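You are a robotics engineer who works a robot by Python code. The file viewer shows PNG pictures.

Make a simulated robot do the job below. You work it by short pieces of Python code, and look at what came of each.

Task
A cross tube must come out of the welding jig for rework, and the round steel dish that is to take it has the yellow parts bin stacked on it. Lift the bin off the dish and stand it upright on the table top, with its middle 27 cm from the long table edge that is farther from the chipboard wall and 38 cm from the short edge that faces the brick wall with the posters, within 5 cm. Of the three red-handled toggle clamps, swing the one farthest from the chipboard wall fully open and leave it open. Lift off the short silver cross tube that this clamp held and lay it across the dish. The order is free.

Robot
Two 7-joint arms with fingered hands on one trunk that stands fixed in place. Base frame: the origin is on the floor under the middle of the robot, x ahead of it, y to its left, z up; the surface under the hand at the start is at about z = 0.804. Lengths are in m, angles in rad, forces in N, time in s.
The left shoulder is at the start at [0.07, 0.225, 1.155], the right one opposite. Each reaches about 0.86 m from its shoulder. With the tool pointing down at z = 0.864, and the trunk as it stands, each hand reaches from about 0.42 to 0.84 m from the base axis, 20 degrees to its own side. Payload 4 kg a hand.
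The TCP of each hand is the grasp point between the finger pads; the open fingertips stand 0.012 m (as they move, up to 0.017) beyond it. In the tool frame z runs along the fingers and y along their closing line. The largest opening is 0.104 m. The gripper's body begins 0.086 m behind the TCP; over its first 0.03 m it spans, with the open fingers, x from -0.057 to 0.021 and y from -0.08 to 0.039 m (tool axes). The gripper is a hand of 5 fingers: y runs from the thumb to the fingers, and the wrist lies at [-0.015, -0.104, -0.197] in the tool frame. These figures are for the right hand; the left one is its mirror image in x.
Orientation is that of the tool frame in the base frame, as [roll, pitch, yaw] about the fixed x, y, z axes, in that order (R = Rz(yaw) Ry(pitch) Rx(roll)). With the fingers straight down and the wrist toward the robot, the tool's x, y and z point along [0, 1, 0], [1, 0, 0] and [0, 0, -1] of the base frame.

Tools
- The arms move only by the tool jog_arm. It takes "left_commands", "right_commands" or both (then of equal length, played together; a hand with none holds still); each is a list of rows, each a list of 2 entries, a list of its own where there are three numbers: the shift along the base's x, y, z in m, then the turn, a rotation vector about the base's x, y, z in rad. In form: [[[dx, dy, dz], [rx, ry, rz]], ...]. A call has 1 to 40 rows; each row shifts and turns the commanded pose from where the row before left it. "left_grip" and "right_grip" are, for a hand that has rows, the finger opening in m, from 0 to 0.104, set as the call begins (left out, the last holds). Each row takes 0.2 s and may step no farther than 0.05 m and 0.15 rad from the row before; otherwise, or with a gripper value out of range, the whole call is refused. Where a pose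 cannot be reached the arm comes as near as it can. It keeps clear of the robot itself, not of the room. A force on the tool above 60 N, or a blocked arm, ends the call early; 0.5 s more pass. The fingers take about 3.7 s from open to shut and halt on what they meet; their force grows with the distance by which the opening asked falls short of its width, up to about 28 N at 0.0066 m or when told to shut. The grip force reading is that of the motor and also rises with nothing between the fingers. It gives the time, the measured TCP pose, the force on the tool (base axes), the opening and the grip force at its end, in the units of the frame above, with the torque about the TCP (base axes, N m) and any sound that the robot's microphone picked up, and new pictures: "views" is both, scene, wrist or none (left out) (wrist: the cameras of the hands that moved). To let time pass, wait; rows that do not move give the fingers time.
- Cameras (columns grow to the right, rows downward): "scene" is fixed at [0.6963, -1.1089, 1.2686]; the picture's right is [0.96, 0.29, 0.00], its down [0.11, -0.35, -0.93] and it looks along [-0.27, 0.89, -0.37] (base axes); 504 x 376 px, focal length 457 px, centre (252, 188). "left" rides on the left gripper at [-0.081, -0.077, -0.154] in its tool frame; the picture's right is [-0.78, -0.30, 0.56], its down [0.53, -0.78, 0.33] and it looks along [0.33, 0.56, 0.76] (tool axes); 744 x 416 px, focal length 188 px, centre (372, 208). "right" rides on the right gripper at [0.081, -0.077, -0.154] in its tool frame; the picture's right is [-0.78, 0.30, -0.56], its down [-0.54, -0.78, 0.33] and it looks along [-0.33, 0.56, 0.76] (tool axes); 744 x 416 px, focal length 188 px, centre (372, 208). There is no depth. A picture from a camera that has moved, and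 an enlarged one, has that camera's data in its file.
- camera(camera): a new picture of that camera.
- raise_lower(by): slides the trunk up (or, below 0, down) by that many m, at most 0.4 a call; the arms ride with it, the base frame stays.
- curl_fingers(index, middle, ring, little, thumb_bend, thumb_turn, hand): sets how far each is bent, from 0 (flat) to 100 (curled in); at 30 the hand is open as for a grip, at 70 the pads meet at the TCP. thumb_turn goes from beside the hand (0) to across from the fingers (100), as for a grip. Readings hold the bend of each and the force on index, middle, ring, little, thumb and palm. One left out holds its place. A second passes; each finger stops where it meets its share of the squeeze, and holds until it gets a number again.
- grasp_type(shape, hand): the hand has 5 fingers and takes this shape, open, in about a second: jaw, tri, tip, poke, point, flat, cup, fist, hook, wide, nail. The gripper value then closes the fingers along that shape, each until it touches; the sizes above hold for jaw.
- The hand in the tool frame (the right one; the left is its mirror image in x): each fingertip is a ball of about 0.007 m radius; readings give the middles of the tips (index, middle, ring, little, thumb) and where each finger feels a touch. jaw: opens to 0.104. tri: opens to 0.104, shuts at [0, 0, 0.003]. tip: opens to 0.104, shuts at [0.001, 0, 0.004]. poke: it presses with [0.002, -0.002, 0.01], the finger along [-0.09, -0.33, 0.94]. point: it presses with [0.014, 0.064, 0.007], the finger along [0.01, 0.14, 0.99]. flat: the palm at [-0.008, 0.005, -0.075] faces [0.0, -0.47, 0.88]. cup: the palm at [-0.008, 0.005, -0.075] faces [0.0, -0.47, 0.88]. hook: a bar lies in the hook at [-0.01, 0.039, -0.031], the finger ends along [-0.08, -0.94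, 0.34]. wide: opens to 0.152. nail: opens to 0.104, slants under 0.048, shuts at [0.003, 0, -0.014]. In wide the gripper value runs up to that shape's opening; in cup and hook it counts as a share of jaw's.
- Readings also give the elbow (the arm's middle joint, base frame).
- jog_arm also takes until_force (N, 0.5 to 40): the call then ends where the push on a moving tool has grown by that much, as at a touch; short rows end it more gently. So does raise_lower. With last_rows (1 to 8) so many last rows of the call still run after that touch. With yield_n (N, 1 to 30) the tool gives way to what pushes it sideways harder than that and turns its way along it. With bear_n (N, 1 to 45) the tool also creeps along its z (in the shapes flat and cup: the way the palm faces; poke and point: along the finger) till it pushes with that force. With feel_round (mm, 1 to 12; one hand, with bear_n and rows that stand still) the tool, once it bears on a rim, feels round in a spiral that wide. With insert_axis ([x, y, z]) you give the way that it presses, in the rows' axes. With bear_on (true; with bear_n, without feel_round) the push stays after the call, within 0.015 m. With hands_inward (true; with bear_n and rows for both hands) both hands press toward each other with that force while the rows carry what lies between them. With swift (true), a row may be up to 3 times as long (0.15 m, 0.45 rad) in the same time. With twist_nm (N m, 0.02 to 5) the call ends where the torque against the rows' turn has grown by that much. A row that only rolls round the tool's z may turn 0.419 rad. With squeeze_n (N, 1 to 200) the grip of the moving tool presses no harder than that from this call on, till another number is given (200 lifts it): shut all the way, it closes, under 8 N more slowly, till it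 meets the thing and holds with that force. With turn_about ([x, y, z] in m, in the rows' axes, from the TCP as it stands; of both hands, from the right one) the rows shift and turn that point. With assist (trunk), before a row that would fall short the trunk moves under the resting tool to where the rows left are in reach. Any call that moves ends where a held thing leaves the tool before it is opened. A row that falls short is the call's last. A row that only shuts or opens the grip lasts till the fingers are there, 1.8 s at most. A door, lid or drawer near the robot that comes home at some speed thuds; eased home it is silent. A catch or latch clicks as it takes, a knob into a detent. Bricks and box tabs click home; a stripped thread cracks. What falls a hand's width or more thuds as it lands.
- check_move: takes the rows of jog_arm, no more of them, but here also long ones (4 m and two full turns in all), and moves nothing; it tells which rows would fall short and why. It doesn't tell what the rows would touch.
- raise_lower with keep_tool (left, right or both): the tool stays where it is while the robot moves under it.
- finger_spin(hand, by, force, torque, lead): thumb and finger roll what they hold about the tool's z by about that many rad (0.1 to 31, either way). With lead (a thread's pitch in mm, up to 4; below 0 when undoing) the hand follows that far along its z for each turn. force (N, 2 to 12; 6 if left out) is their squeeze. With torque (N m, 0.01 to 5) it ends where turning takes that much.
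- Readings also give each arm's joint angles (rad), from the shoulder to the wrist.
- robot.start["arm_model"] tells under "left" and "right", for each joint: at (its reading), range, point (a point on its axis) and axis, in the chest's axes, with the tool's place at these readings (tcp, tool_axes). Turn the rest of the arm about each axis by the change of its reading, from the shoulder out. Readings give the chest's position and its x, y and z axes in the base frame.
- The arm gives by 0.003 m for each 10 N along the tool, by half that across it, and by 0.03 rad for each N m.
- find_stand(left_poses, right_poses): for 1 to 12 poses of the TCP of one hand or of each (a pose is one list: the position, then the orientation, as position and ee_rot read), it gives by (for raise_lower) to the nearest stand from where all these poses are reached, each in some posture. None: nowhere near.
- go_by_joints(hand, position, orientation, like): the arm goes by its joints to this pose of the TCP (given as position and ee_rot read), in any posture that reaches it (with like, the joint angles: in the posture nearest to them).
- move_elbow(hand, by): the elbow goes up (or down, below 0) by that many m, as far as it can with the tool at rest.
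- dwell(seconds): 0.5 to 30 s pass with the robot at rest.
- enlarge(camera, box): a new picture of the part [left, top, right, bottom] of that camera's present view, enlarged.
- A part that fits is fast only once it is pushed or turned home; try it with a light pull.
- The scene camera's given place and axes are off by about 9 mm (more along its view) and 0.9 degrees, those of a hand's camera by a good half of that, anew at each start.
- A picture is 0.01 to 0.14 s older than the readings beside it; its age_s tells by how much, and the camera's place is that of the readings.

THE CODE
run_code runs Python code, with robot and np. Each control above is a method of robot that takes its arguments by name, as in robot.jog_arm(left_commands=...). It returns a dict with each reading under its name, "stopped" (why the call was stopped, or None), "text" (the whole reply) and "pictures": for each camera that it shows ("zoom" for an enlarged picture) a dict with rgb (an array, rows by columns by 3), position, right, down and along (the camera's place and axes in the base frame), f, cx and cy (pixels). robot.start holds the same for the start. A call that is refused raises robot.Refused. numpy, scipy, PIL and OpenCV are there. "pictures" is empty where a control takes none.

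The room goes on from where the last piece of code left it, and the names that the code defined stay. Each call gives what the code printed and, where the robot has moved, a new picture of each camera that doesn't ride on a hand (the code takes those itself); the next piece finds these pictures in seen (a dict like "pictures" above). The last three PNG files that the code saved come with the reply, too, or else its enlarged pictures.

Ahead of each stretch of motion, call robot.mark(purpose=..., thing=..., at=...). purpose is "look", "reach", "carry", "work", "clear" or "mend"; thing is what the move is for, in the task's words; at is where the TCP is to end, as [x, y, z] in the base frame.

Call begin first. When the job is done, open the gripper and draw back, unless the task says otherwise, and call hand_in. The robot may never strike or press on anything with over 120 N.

Request:
begin()

```text
The code runs in /workdir/runs/start0.
time: 0.0
left_position: [0.5826, -0.0451, 1.0538]
left_ee_rot: [-3.14, -0.001, 1.572]
left_wrist_force: [0.2, -1.0, 0.5]
left_torque: [-0.04, -0.04, 0.0]
left_width: 0.1036
left_grasp_force: 0.1
left_shape: jaw
left_bend: [30.0, 30.0, 30.0, 30.0, 30.0, 97.0]
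left_finger forces: [0.1, 0.1, 0.0, 0.0, 0.1, 0.1]
left_fingertips: [[-0.0063, 0.0574, 0.0019], [0.0115, 0.0594, 0.0037], [0.0276, 0.0596, -0.0002], [0.043, 0.0573, -0.0188], [-0.0005, -0.059, 0.0013]]
left_joint angles: [1.346, 0.047, -0.97, 1.525, 0.618, -1.874, 1.037]
left_elbow: [0.3937, 0.2254, 1.0909]
right_position: [0.354, -0.5027, 1.0461]
right_ee_rot: [3.141, -0.002, 1.573]
right_wrist_force: [0.2, 0.5, -0.1]
right_torque: [-0.01, -0.02, 0.02]
right_width: 0.1039
right_grasp_force: 0.1
right_shape: jaw
right_bend: [30.0, 30.0, 30.0, 30.0, 30.0, 97.0]
right_finger forces: [0.1, 0.0, 0.1, 0.1, 0.1, 0.0]
right_fingertips: [[0.0058, 0.0576, 0.0032], [-0.0109, 0.0593, 0.004], [-0.0278, 0.0587, 0.0004], [-0.0426, 0.0572, -0.0196], [0.0008, -0.0586, 0.0018]]
right_joint angles: [0.279, 2.559, -0.852, 2.1, -0.187, 0.375, 2.328]
right_elbow: [0.0105, -0.4162, 1.417]
trunk travel left (down, up): [-0.65, 0.29]
chest position: [-0.0002, 0.0006, 1.155]
chest axes: [[1.0, 0.0004, -0.0002], [-0.0004, 1.0, 0.0002], [0.0002, -0.0002, 1.0]]
at 0 s; pictures: scene
```

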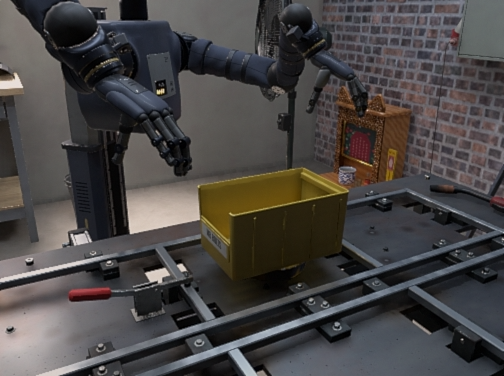

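```python
from PIL import Image
import json
print({k:(v if k not in('pictures','text') else '...') for k,v in robot.start.items()})
def save(p,name,scale=1):
    im=Image.fromarray(p['rgb'].astype(np.uint8))
    if scale!=1: im=im.resize((int(im.width*scale),int(im.height*scale)),Image.LANCZOS)
    im.save(name)
P0={}
for c in ['scene','left','right']:
    r=robot.camera(camera=c); p=r['pictures'][c]; P0[c]=p
    print(c,{k:v for k,v in p.items() if k!='rgb'})
    save(p,c+'.png',2)
```

```text
{'stopped': None, 'text': '...', 'time': 0.0, 'left_position': [0.5826, -0.0451, 1.0538], 'left_ee_rot': [-3.14, -0.001, 1.572], 'left_wrist_force': [0.2, -1.0, 0.5], 'left_torque': [-0.04, -0.04, 0.0], 'left_width': 0.1036, 'left_grasp_force': 0.1, 'left_shape': 'jaw', 'left_bend': [30.0, 30.0, 30.0, 30.0, 30.0, 97.0], 'left_finger forces': [0.1, 0.1, 0.0, 0.0, 0.1, 0.1], 'left_fingertips': [[-0.0063, 0.0574, 0.0019], [0.0115, 0.0594, 0.0037], [0.0276, 0.0596, -0.0002], [0.043, 0.0573, -0.0188], [-0.0005, -0.059, 0.0013]], 'left_joint angles': [1.346, 0.047, -0.97, 1.525, 0.618, -1.874, 1.037], 'left_elbow': [0.3937, 0.2254, 1.0909], 'right_position': [0.354, -0.5027, 1.0461], 'right_ee_rot': [3.141, -0.002, 1.573], 'right_wrist_force': [0.2, 0.5, -0.1], 'right_torque': [-0.01, -0.02, 0.02], 'right_width': 0.1039, 'right_grasp_force': 0.1, 'right_shape': 'jaw', 'right_bend': [30.0, 30.0, 30.0, 30.0, 30.0, 97.0], 'right_finger forces': [0.1, 0.0, 0.1, 0.1, 0.1, 0.0], 'right_fingertips': [[0.0058, 0.0576, 0.0032], [-0.0109, 0.0593, 0.004], [-0.0278, 0.0587, 0.0004], [-0.0426, 0.0572, -0.0196], [0.0008, -0.0586, 0.0018]], 'right_joint angles': [0.279, 2.559, -0.852, 2.1, -0.187, 0.375, 2.328], 'right_elbow': [0.0105, -0.4162, 1.417], 'trunk travel left (down, up)': [-0.65, 0.29], 'chest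 position': [-0.0002, 0.0006, 1.155], 'chest axes': [[1.0, 0.0004, -0.0002], [-0.0004, 1.0, 0.0002], [0.0002, -0.0002, 1.0]], 'pictures': '...', 'arm_model': {'left': {'at': [1.34582, 0.04747, -0.9711, 1.52559, 0.61715, -1.87448, 1.03742], 'range': [[-1.15192, 2.96706], [-0.40143, 2.56563], [-2.56563, 2.56563], [0.03491, 2.51327], [-2.86234, 2.86234], [-2.00713, 2.00713], [-3.00197, 3.00197]], 'point': [[0.0698, 0.1552, 0.0], [0.0698, 0.2252, 0.0], [0.1662, 0.2299, -0.022], [0.3944, 0.2243, -0.0626], [0.4344, 0.1445, -0.0149], [0.4782, -0.0286, 0.097], [0.5113, -0.0286, 0.0531]], 'axis': [[0.0, -1.0, 0.0002], [0.223, 0.0002, 0.9748], [-0.9737, -0.0473, 0.2228], [-0.158, -0.5639, -0.8106], [-0.2078, 0.8215, -0.531], [-0.6875, -0.5088, -0.5181], [-0.6018, 0.0, 0.7987]], 'slides': [False, False, False, False, False, False, False], 'tcp': [0.5826, -0.0436, -0.1002], 'tool_axes': [[-0.0003, 1.0, -0.0002], [1.0, 0.0003, 0.0], [0.0, -0.0002, -1.0]]}, 'right': {'at': [0.27855, 2.55918, -0.8512, 2.09998, -0.1864, 0.3749, 2.32844], 'range': [[-1.15192, 2.96706], [-0.40143, 2.56563], [-2.56563, 2.56563], [0.03491, 2.51327], [-2.86234, 2.86234], [-2.00713, 2.00713], [-3.00197, 3.00197]], 'point': [[0.0698, -0.1548, 0.0001], [0.0698, -0.2248, 0.0001], [0.0471, -0.2792, 0.0796], [0.0089, -0.4188, 0.2608], [0.088, -0.4609, 0.2137], [0.2485, -0.5167, 0.0889], [0.2816, -0.5166, 0.045]], 'axis': [[0.0, -1.0, 0.0002], [-0.9614, -0.0001, -0.2752], [-0.2298, -0.55, 0.803], [0.6232, 0.5505, 0.5554], [0.7613, -0.2645, -0.592], [0.5793, 0.6877, 0.4376], [0.6017, 0.0014, -0.7987]], 'slides': [False, False, False, False, False, False, False], 'tcp': [0.3529, -0.5014, -0.1083], 'tool_axes': [[-0.0014, 1.0, 0.0007], [1.0, 0.0014, -0.0001], [-0.0001, 0.0007, -1.0]]}}}
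scene {'position': array([ 0.6963, -1.1089,  1.2686]), 'right': array([0.9581, 0.2866, 0.    ]), 'down': array([ 0.1058, -0.3539, -0.9293]), 'along': array([-0.2663,  0.8903, -0.3693]), 'f': 457.2, 'cx': 252.0, 'cy': 188.0, 'age_s': 0.067}
left {'position': array([ 0.5048, -0.1269,  1.2075]), 'right': array([-0.2959, -0.7761, -0.5568]), 'down': array([-0.7767,  0.5348, -0.3326]), 'along': array([ 0.5559,  0.3341, -0.7612]), 'f': 188.3, 'cx': 372.0, 'cy': 208.0, 'age_s': 0.032}
right {'position': array([ 0.2767, -0.4199,  1.2002]), 'right': array([ 0.2982, -0.7763,  0.5554]), 'down': array([-0.7754, -0.5364, -0.3332]), 'along': array([ 0.5566, -0.3313, -0.7619]), 'f': 188.3, 'cx': 372.0, 'cy': 208.0, 'age_s': 0.026}
at 0 s; pictures: scene.png, left.png, right.png
```

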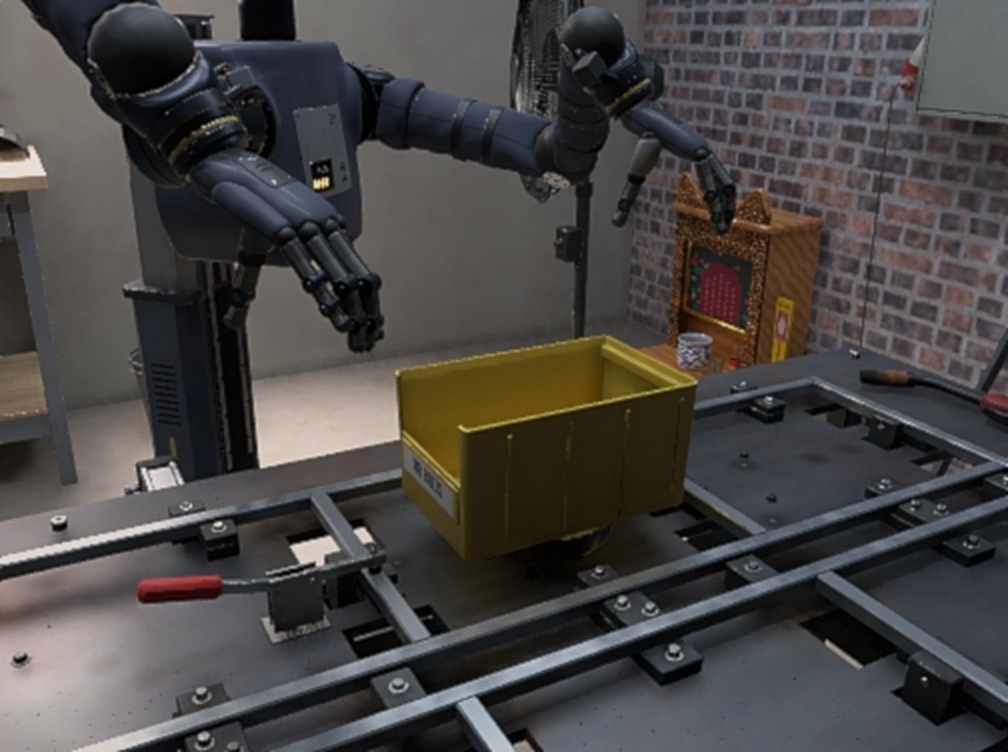

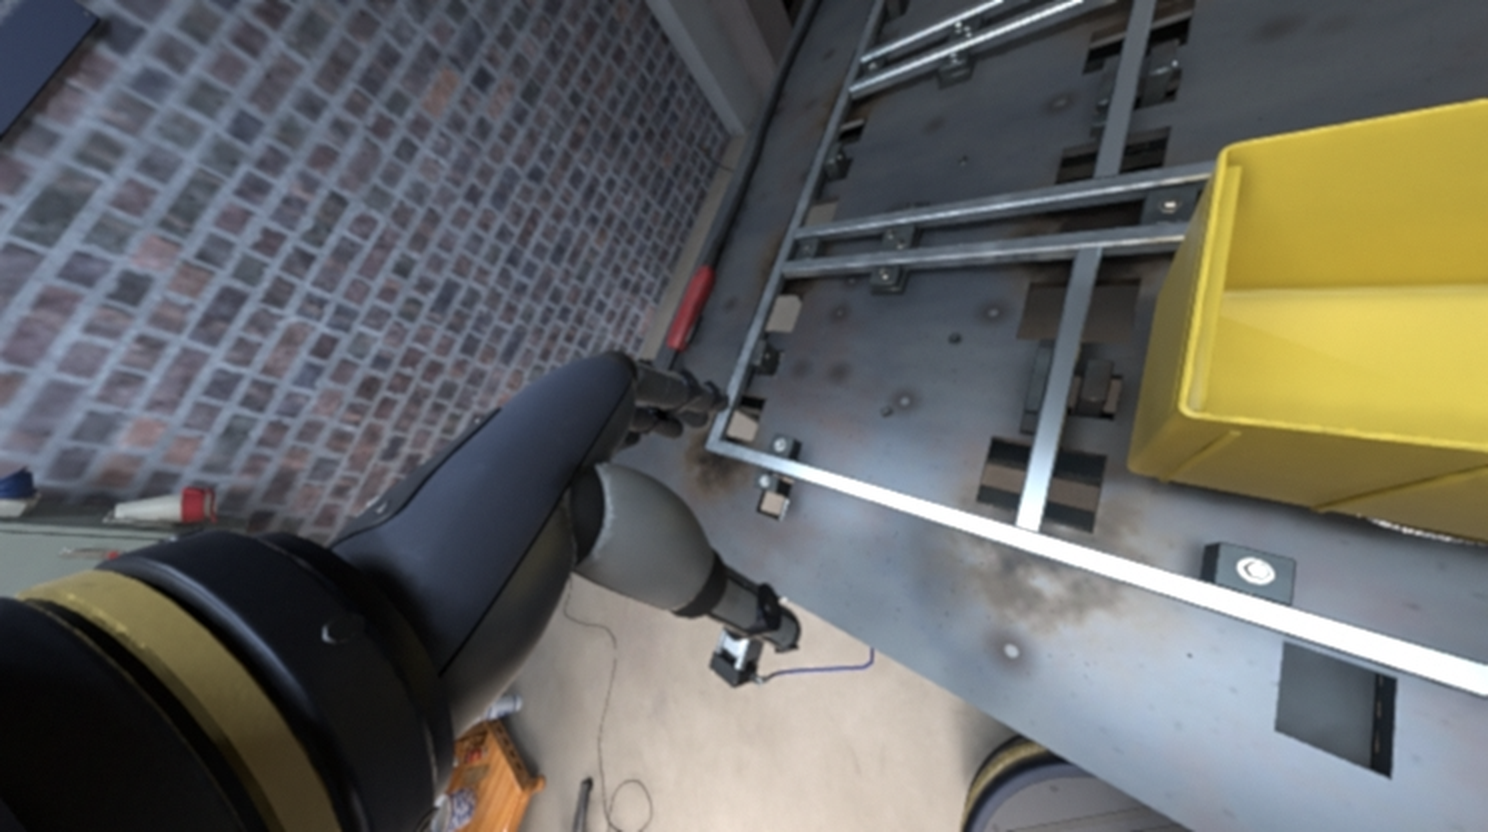

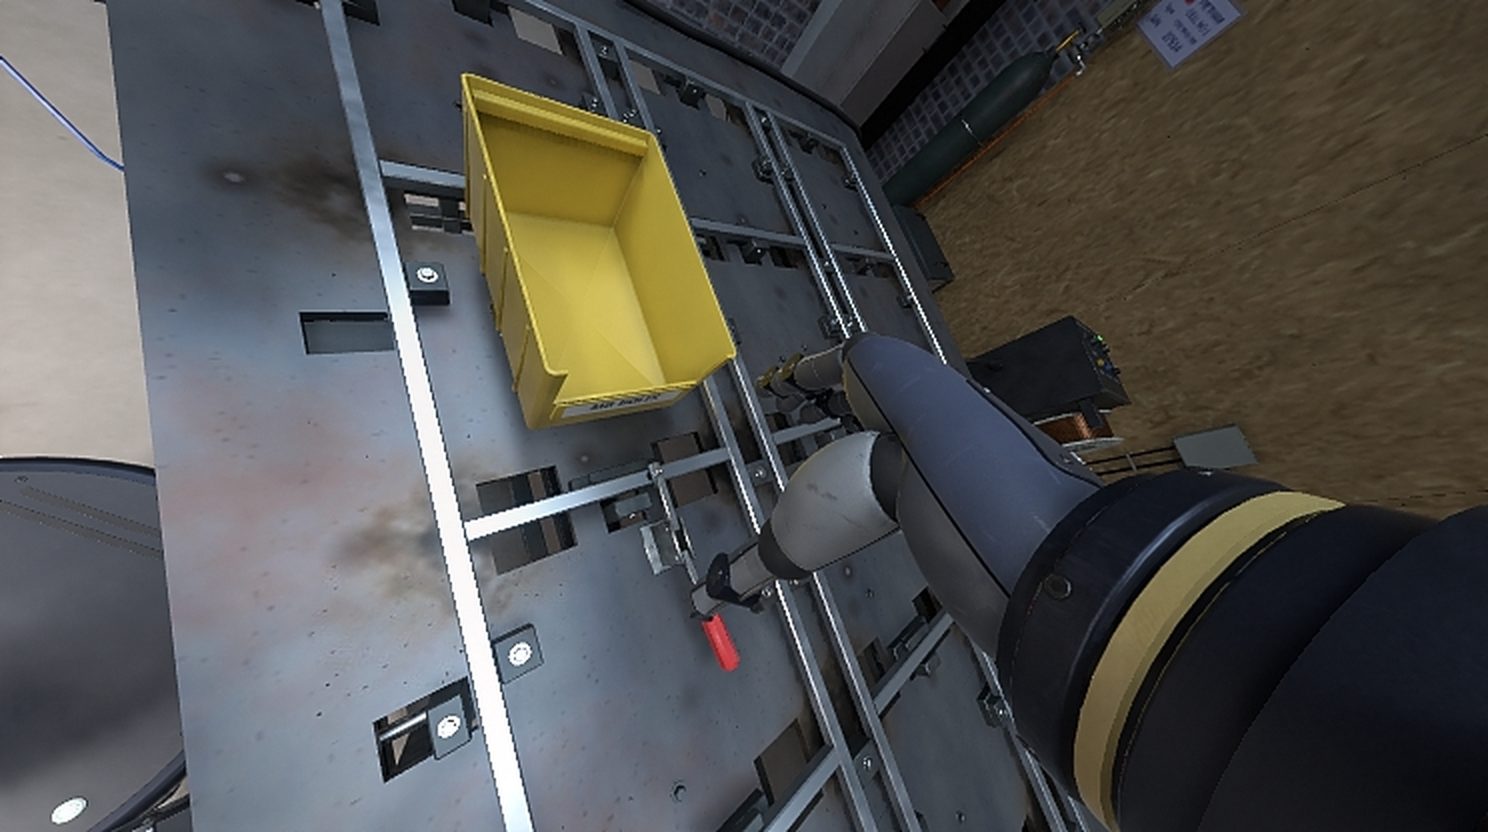

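```python
import cv2
from PIL import ImageDraw
def proj(p,X):
    X=np.asarray(X,float); d=X-p['position']
    z=d@p['along']
    return np.stack([p['cx']+p['f']*(d@p['right'])/z, p['cy']+p['f']*(d@p['down'])/z],-1), z
def ray(p,u,v):
    d=p['along']+p['right']*(u-p['cx'])/p['f']+p['down']*(v-p['cy'])/p['f']
    return d/np.linalg.norm(d)
def onz(p,u,v,z):
    d=ray(p,u,v); t=(z-p['position'][2])/d[2]; return p['position']+t*d
def tri(obs):
    A=np.zeros((3,3));b=np.zeros(3)
    for p,u,v in obs:
        d=ray(p,u,v);M=np.eye(3)-np.outer(d,d);A+=M;b+=M@p['position']
    X=np.linalg.solve(A,b)
    return X,[np.round(proj(p,X)[0]-[u,v],1) for p,u,v in obs]
def topdown(p,z,xr,yr,s,name=None,grid=0.1):
    H=int((xr[1]-xr[0])*s);W=int((yr[1]-yr[0])*s)
    xx=xr[1]-(np.arange(H)+.5)/s; yy=yr[1]-(np.arange(W)+.5)/s
    X=np.stack(list(np.meshgrid(xx,yy,indexing='ij'))+[np.full((H,W),z)],-1)
    uv,zz=proj(p,X); uv[zz<0.02]=-10
    im=cv2.remap(p['rgb'].astype(np.uint8),(uv[...,0]-.5).astype(np.float32),(uv[...,1]-.5).astype(np.float32),cv2.INTER_CUBIC)
    im=Image.fromarray(im);d=ImageDraw.Draw(im,'RGBA')
    for x in np.arange(np.ceil(xr[0]/grid)*grid,xr[1],grid):
        r=(xr[1]-x)*s; d.line([(0,r),(W,r)],fill=(0,255,0,70)); d.text((2,r),'%.2f'%x,fill=(0,255,0,255))
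    for y in np.arange(np.ceil(yr[0]/grid)*grid,yr[1],grid):
        c=(yr[1]-y)*s; d.line([(c,0),(c,H)],fill=(0,255,0,70)); d.text((c+2,2),'%.2f'%y,fill=(0,255,0,255))
    if name: im.save(name)
    return im
for c in P0: topdown(P0[c],0.804,(0,1.6),(-1.4,1.0),600,'td_'+c+'.png')
```

```text
at 0 s; pictures: td_scene.png, td_left.png, td_right.png
```

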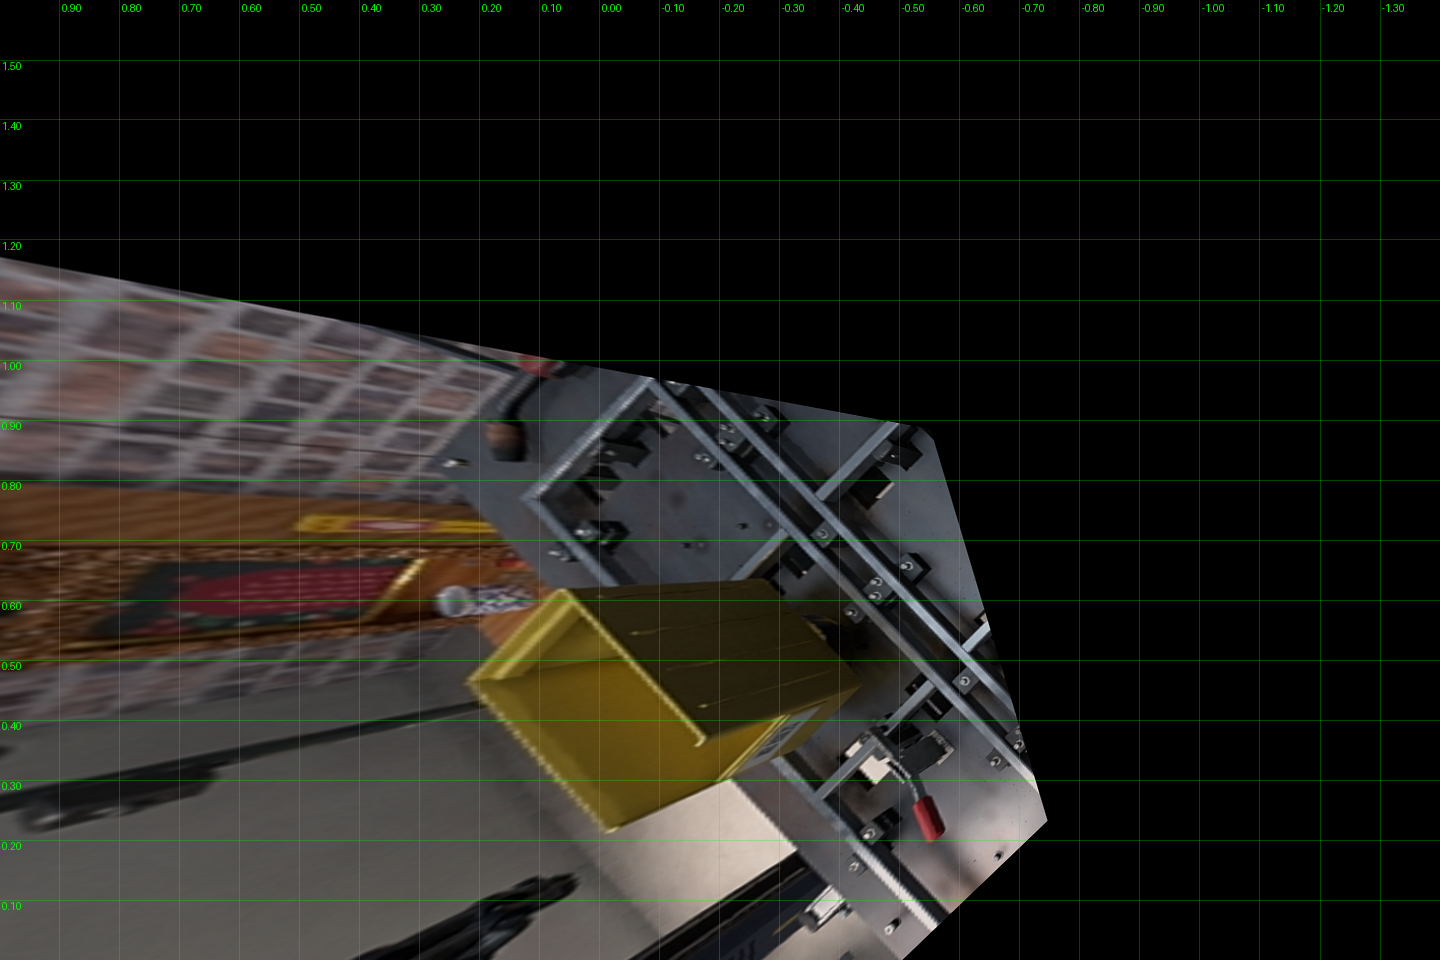

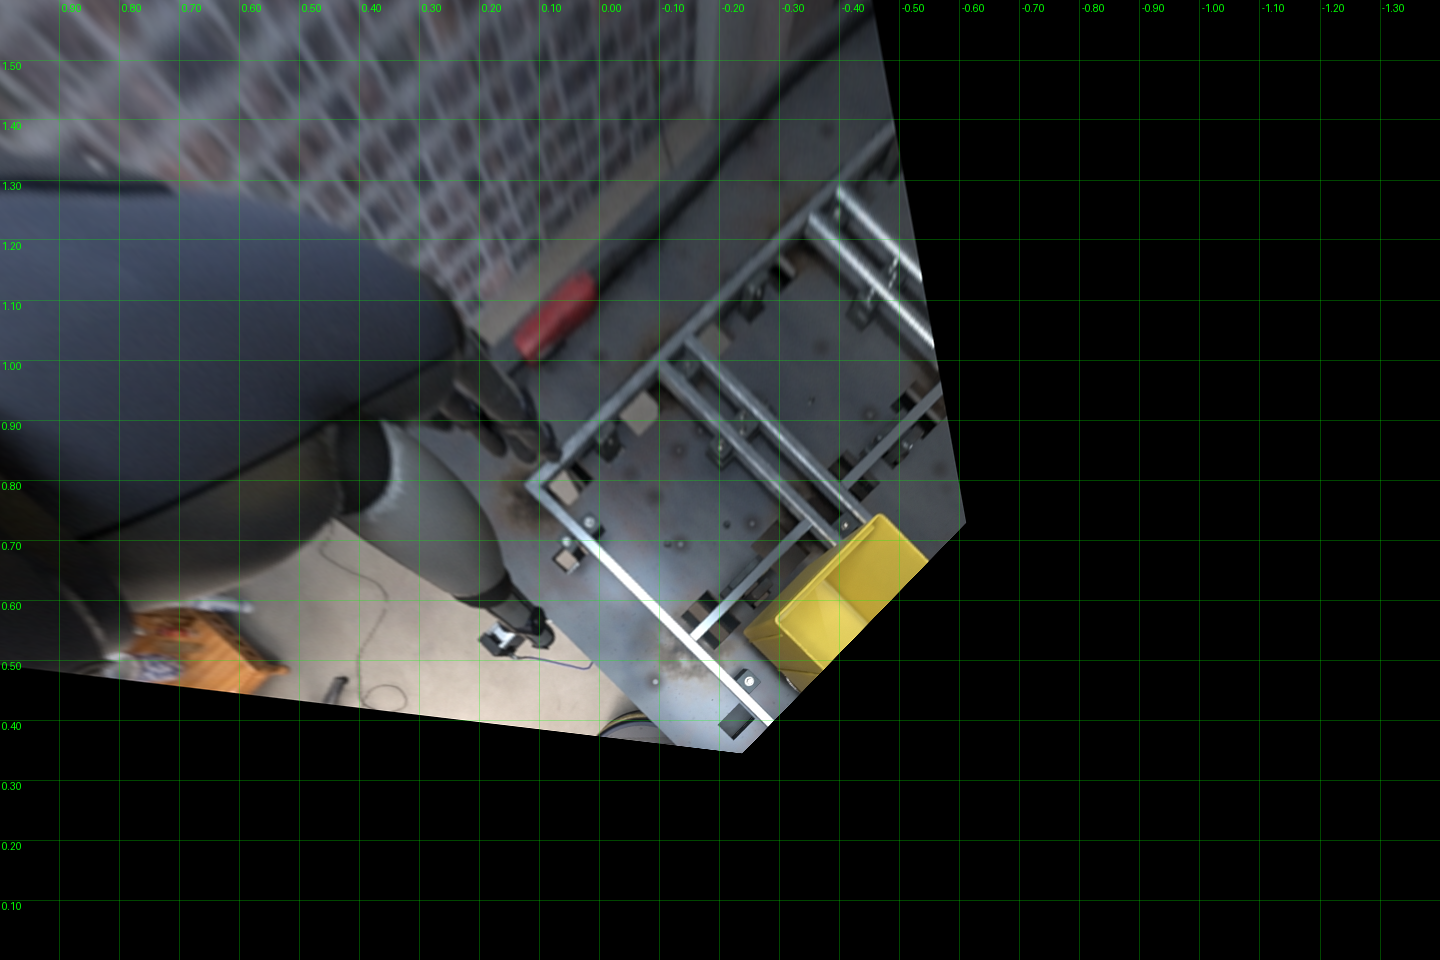

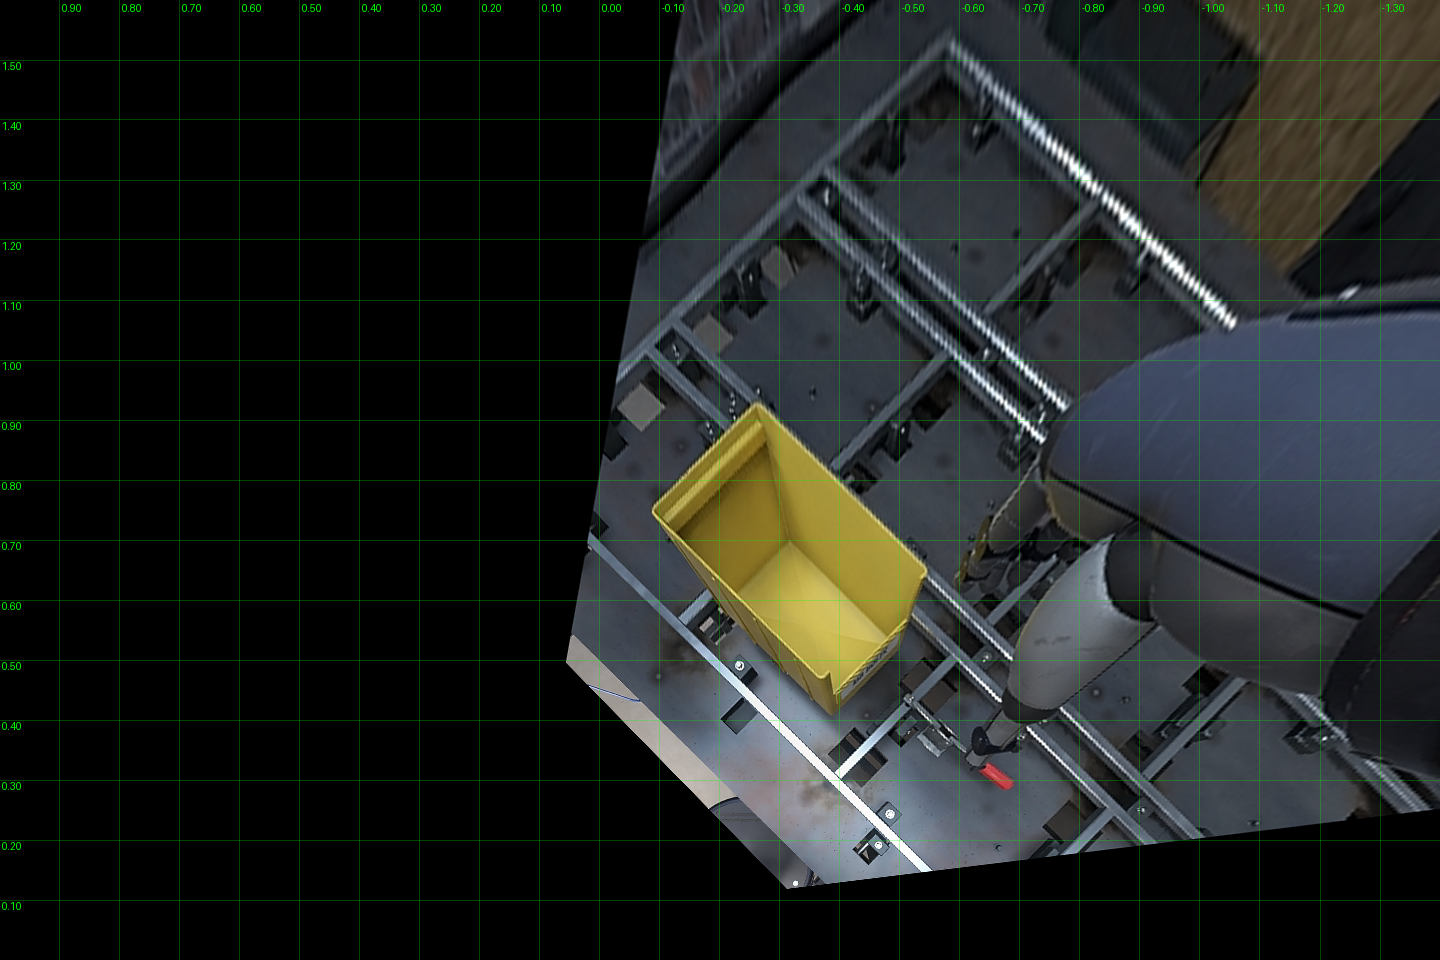

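```python
def zoom(c,box,name=None,scale=1):
    r=robot.enlarge(camera=c,box=box); p=r['pictures']['zoom']
    if name: save(p,name,scale)
    print(c,box,p['rgb'].shape,p['f'],p['cx'],p['cy'])
    return p
Zclamp=zoom('scene',[55,225,235,345],'z1.png',2)
Zbin=zoom('scene',[185,155,365,305],'z2.png',2)
Zcorner=zoom('scene',[324,150,504,285],'z3.png',2)
```

```text
scene [55, 225, 235, 345] (376, 504, 3) 1280.3 551.6 -83.6
scene [185, 155, 365, 305] (376, 504, 3) 1146.1 194.3 82.7
scene [324, 150, 504, 285] (376, 504, 3) 1273.5 -197.9 105.8
at 0 s; pictures: z1.png, z2.png, z3.png
```

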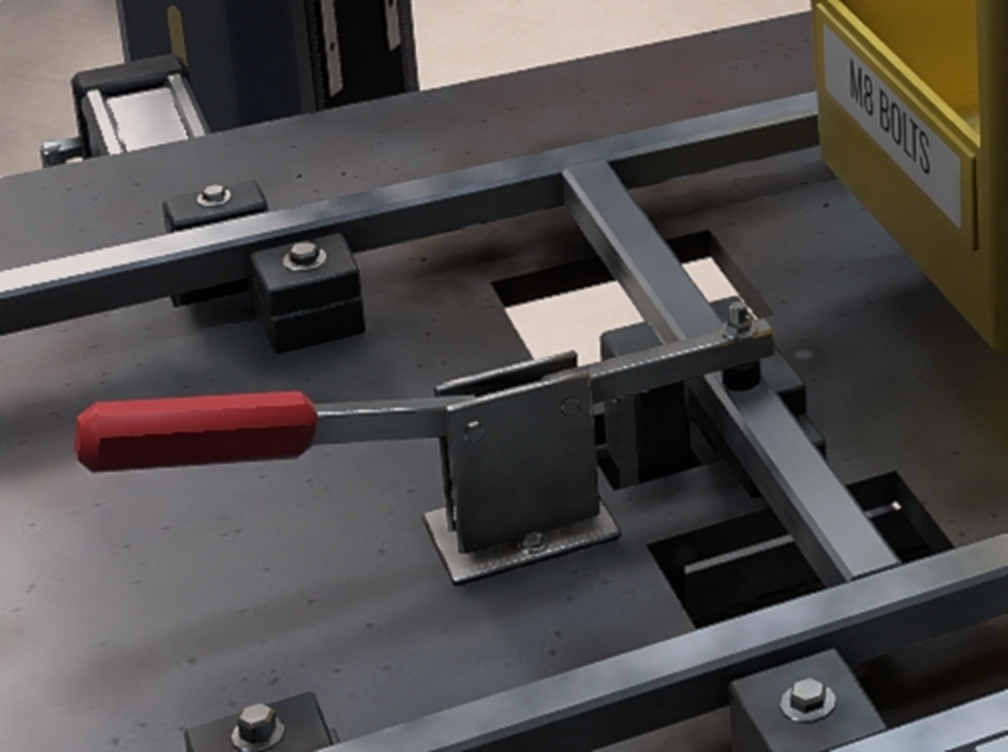

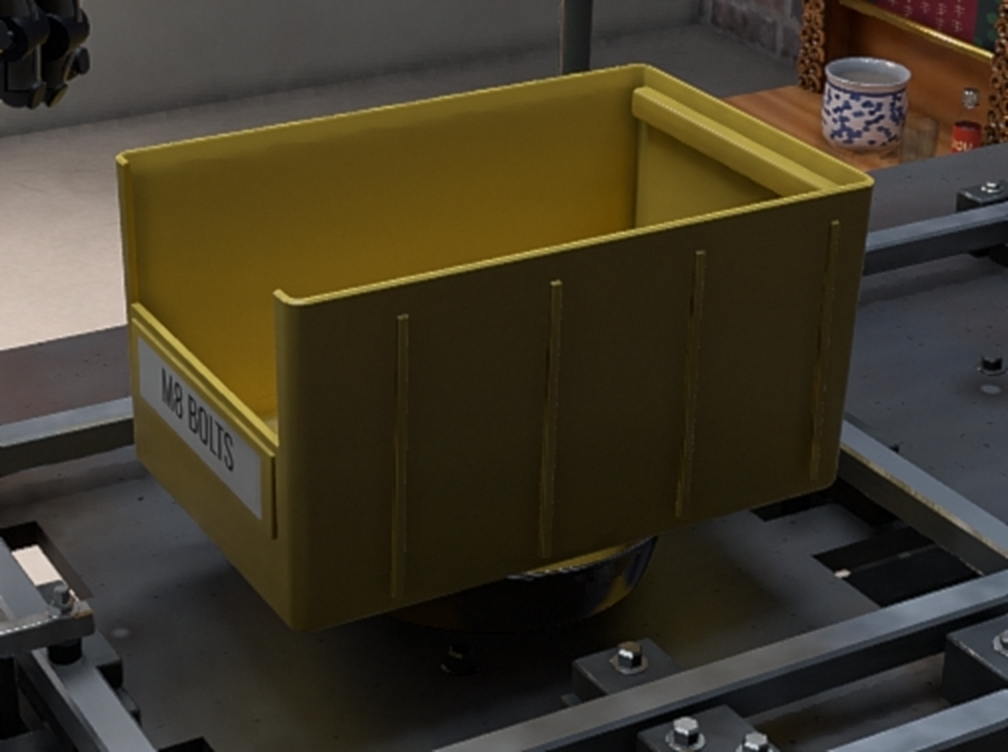

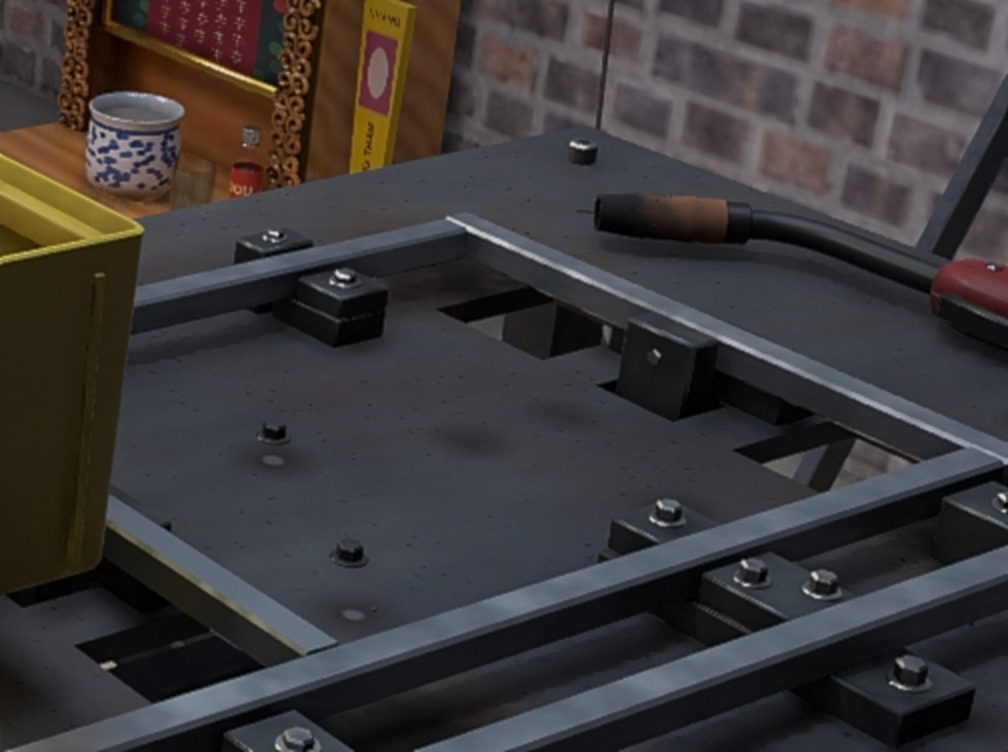

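```python
ZR1=zoom('right',[220,195,400,345],'z1.png',2)
ZR2=zoom('right',[200,20,400,225],'z2.png',2)
ZR3=zoom('right',[340,260,560,416],'z3.png',2)
```

```text
right [220, 195, 400, 345] (416, 744, 3) 522.3 543.9 36.1
right [200, 20, 400, 225] (416, 744, 3) 382.2 518.1 381.5
right [340, 260, 560, 416] (416, 744, 3) 502.3 164.0 -138.7
at 0 s; pictures: z1.png, z2.png, z3.png
```

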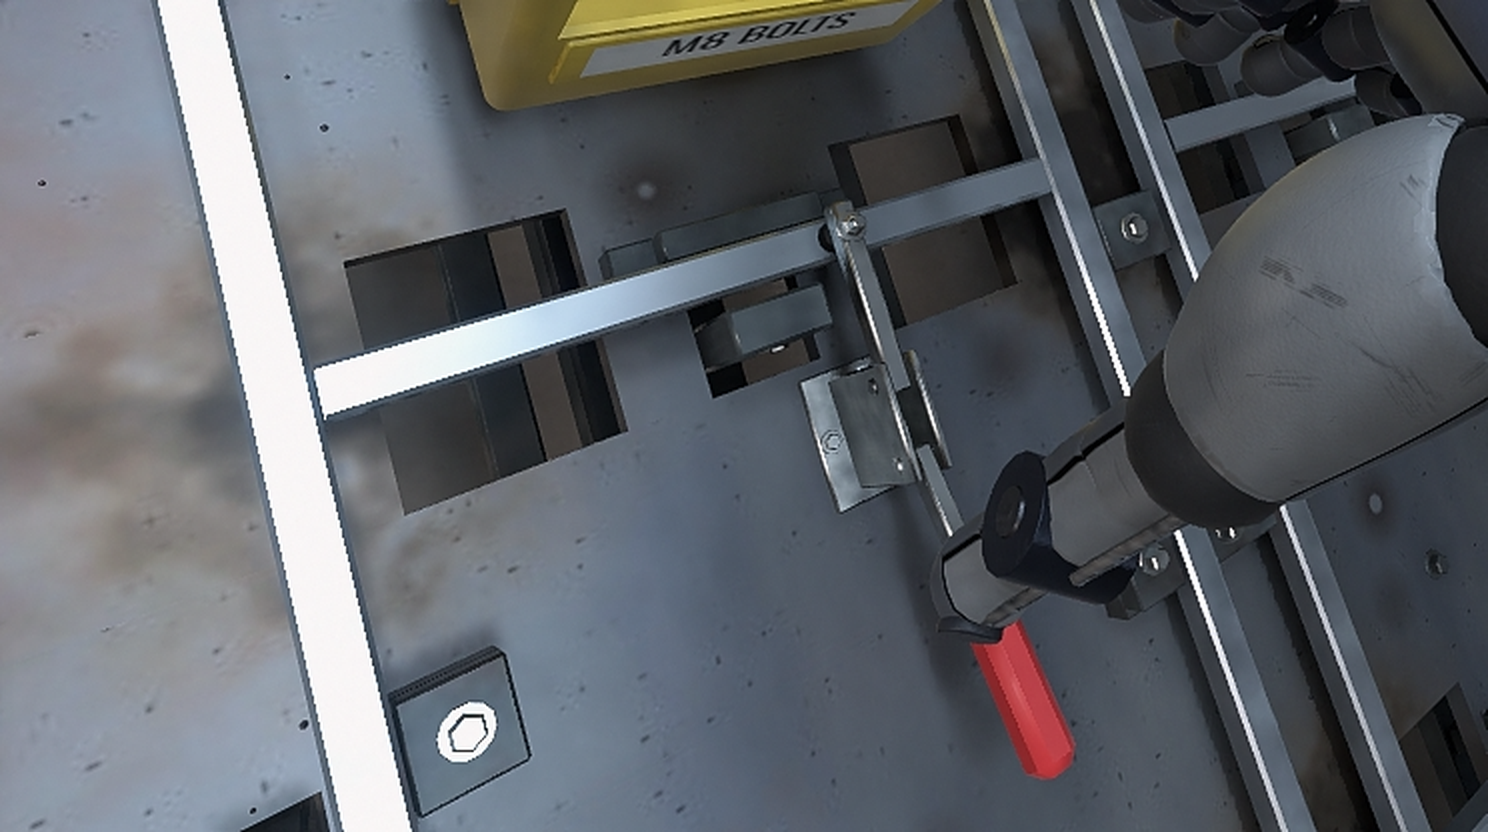

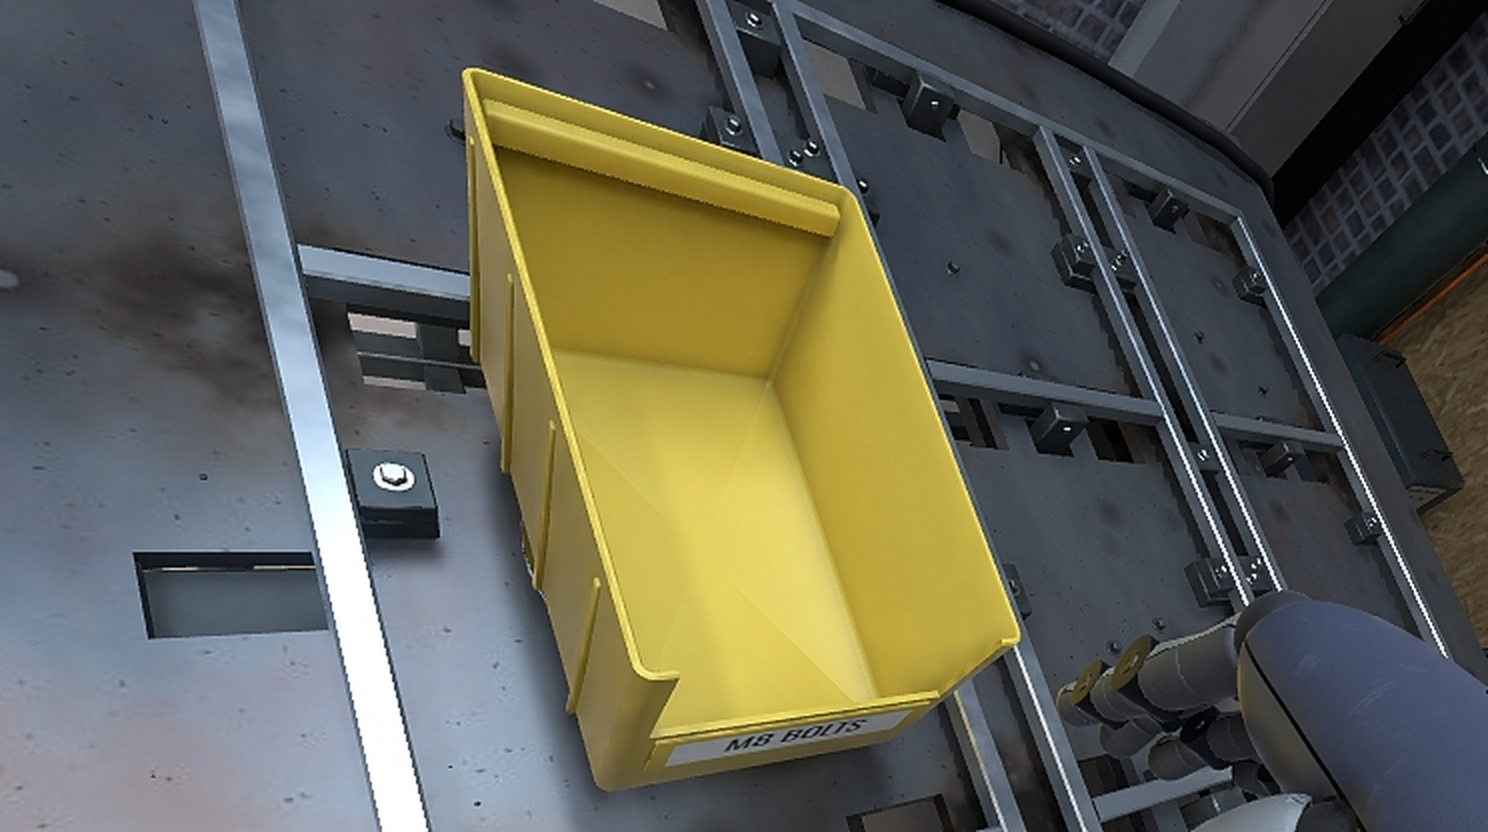

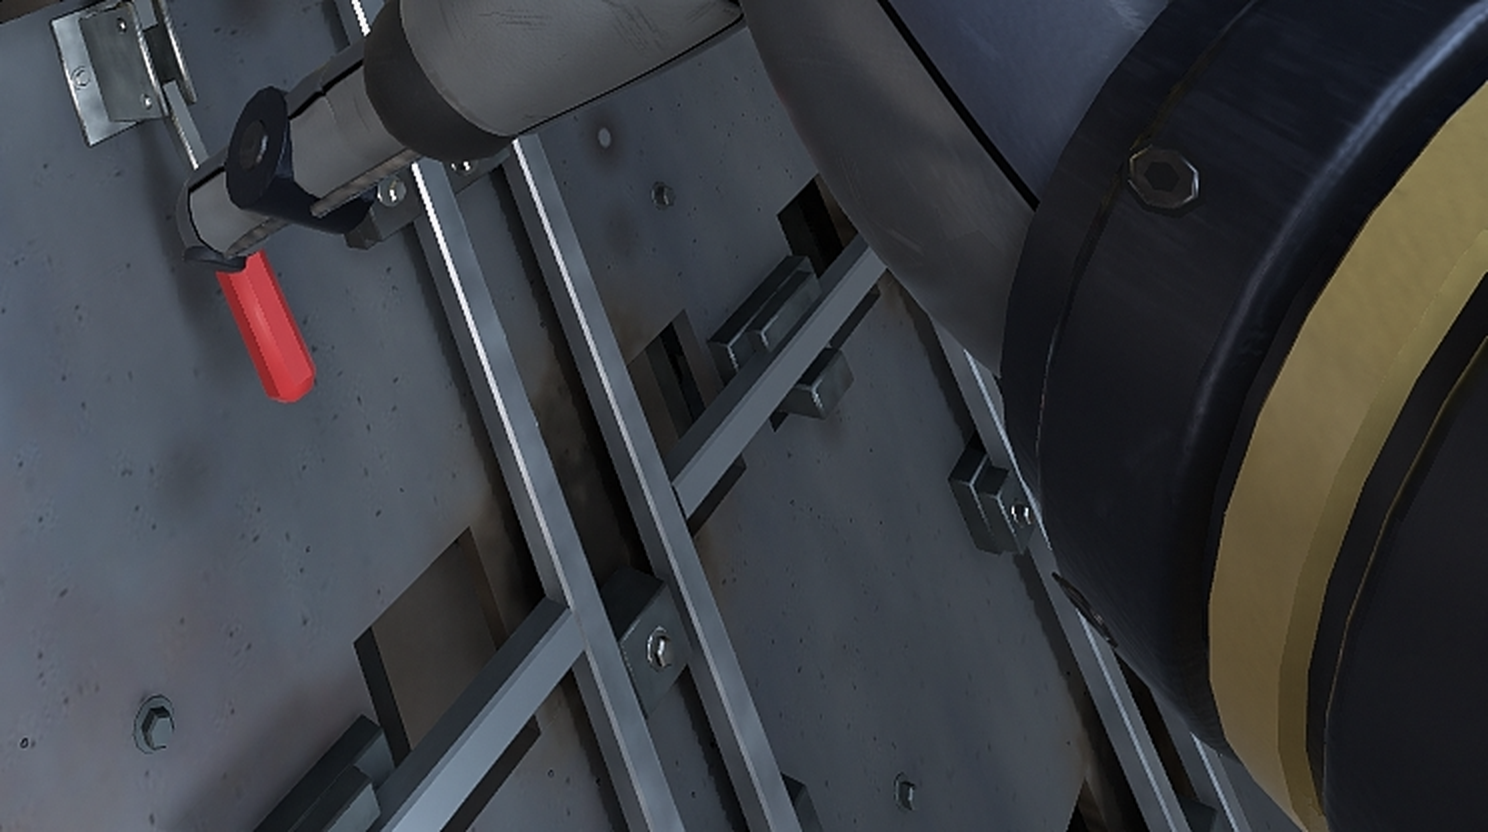

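```python
ZL1=zoom('left',[320,90,600,290],'z1.png',2)
ZL2=zoom('left',[0,0,200,130],'z2.png',1)
ZL3=zoom('left',[540,40,744,300],'z3.png',2)
```

```text
left [320, 90, 600, 290] (416, 744, 3) 391.8 189.0 245.4
left [0, 0, 200, 130] (416, 744, 3) 602.7 1190.4 665.6
left [540, 40, 744, 300] (416, 744, 3) 301.4 148.8 268.8
at 0 s; pictures: z1.png, z2.png, z3.png
```

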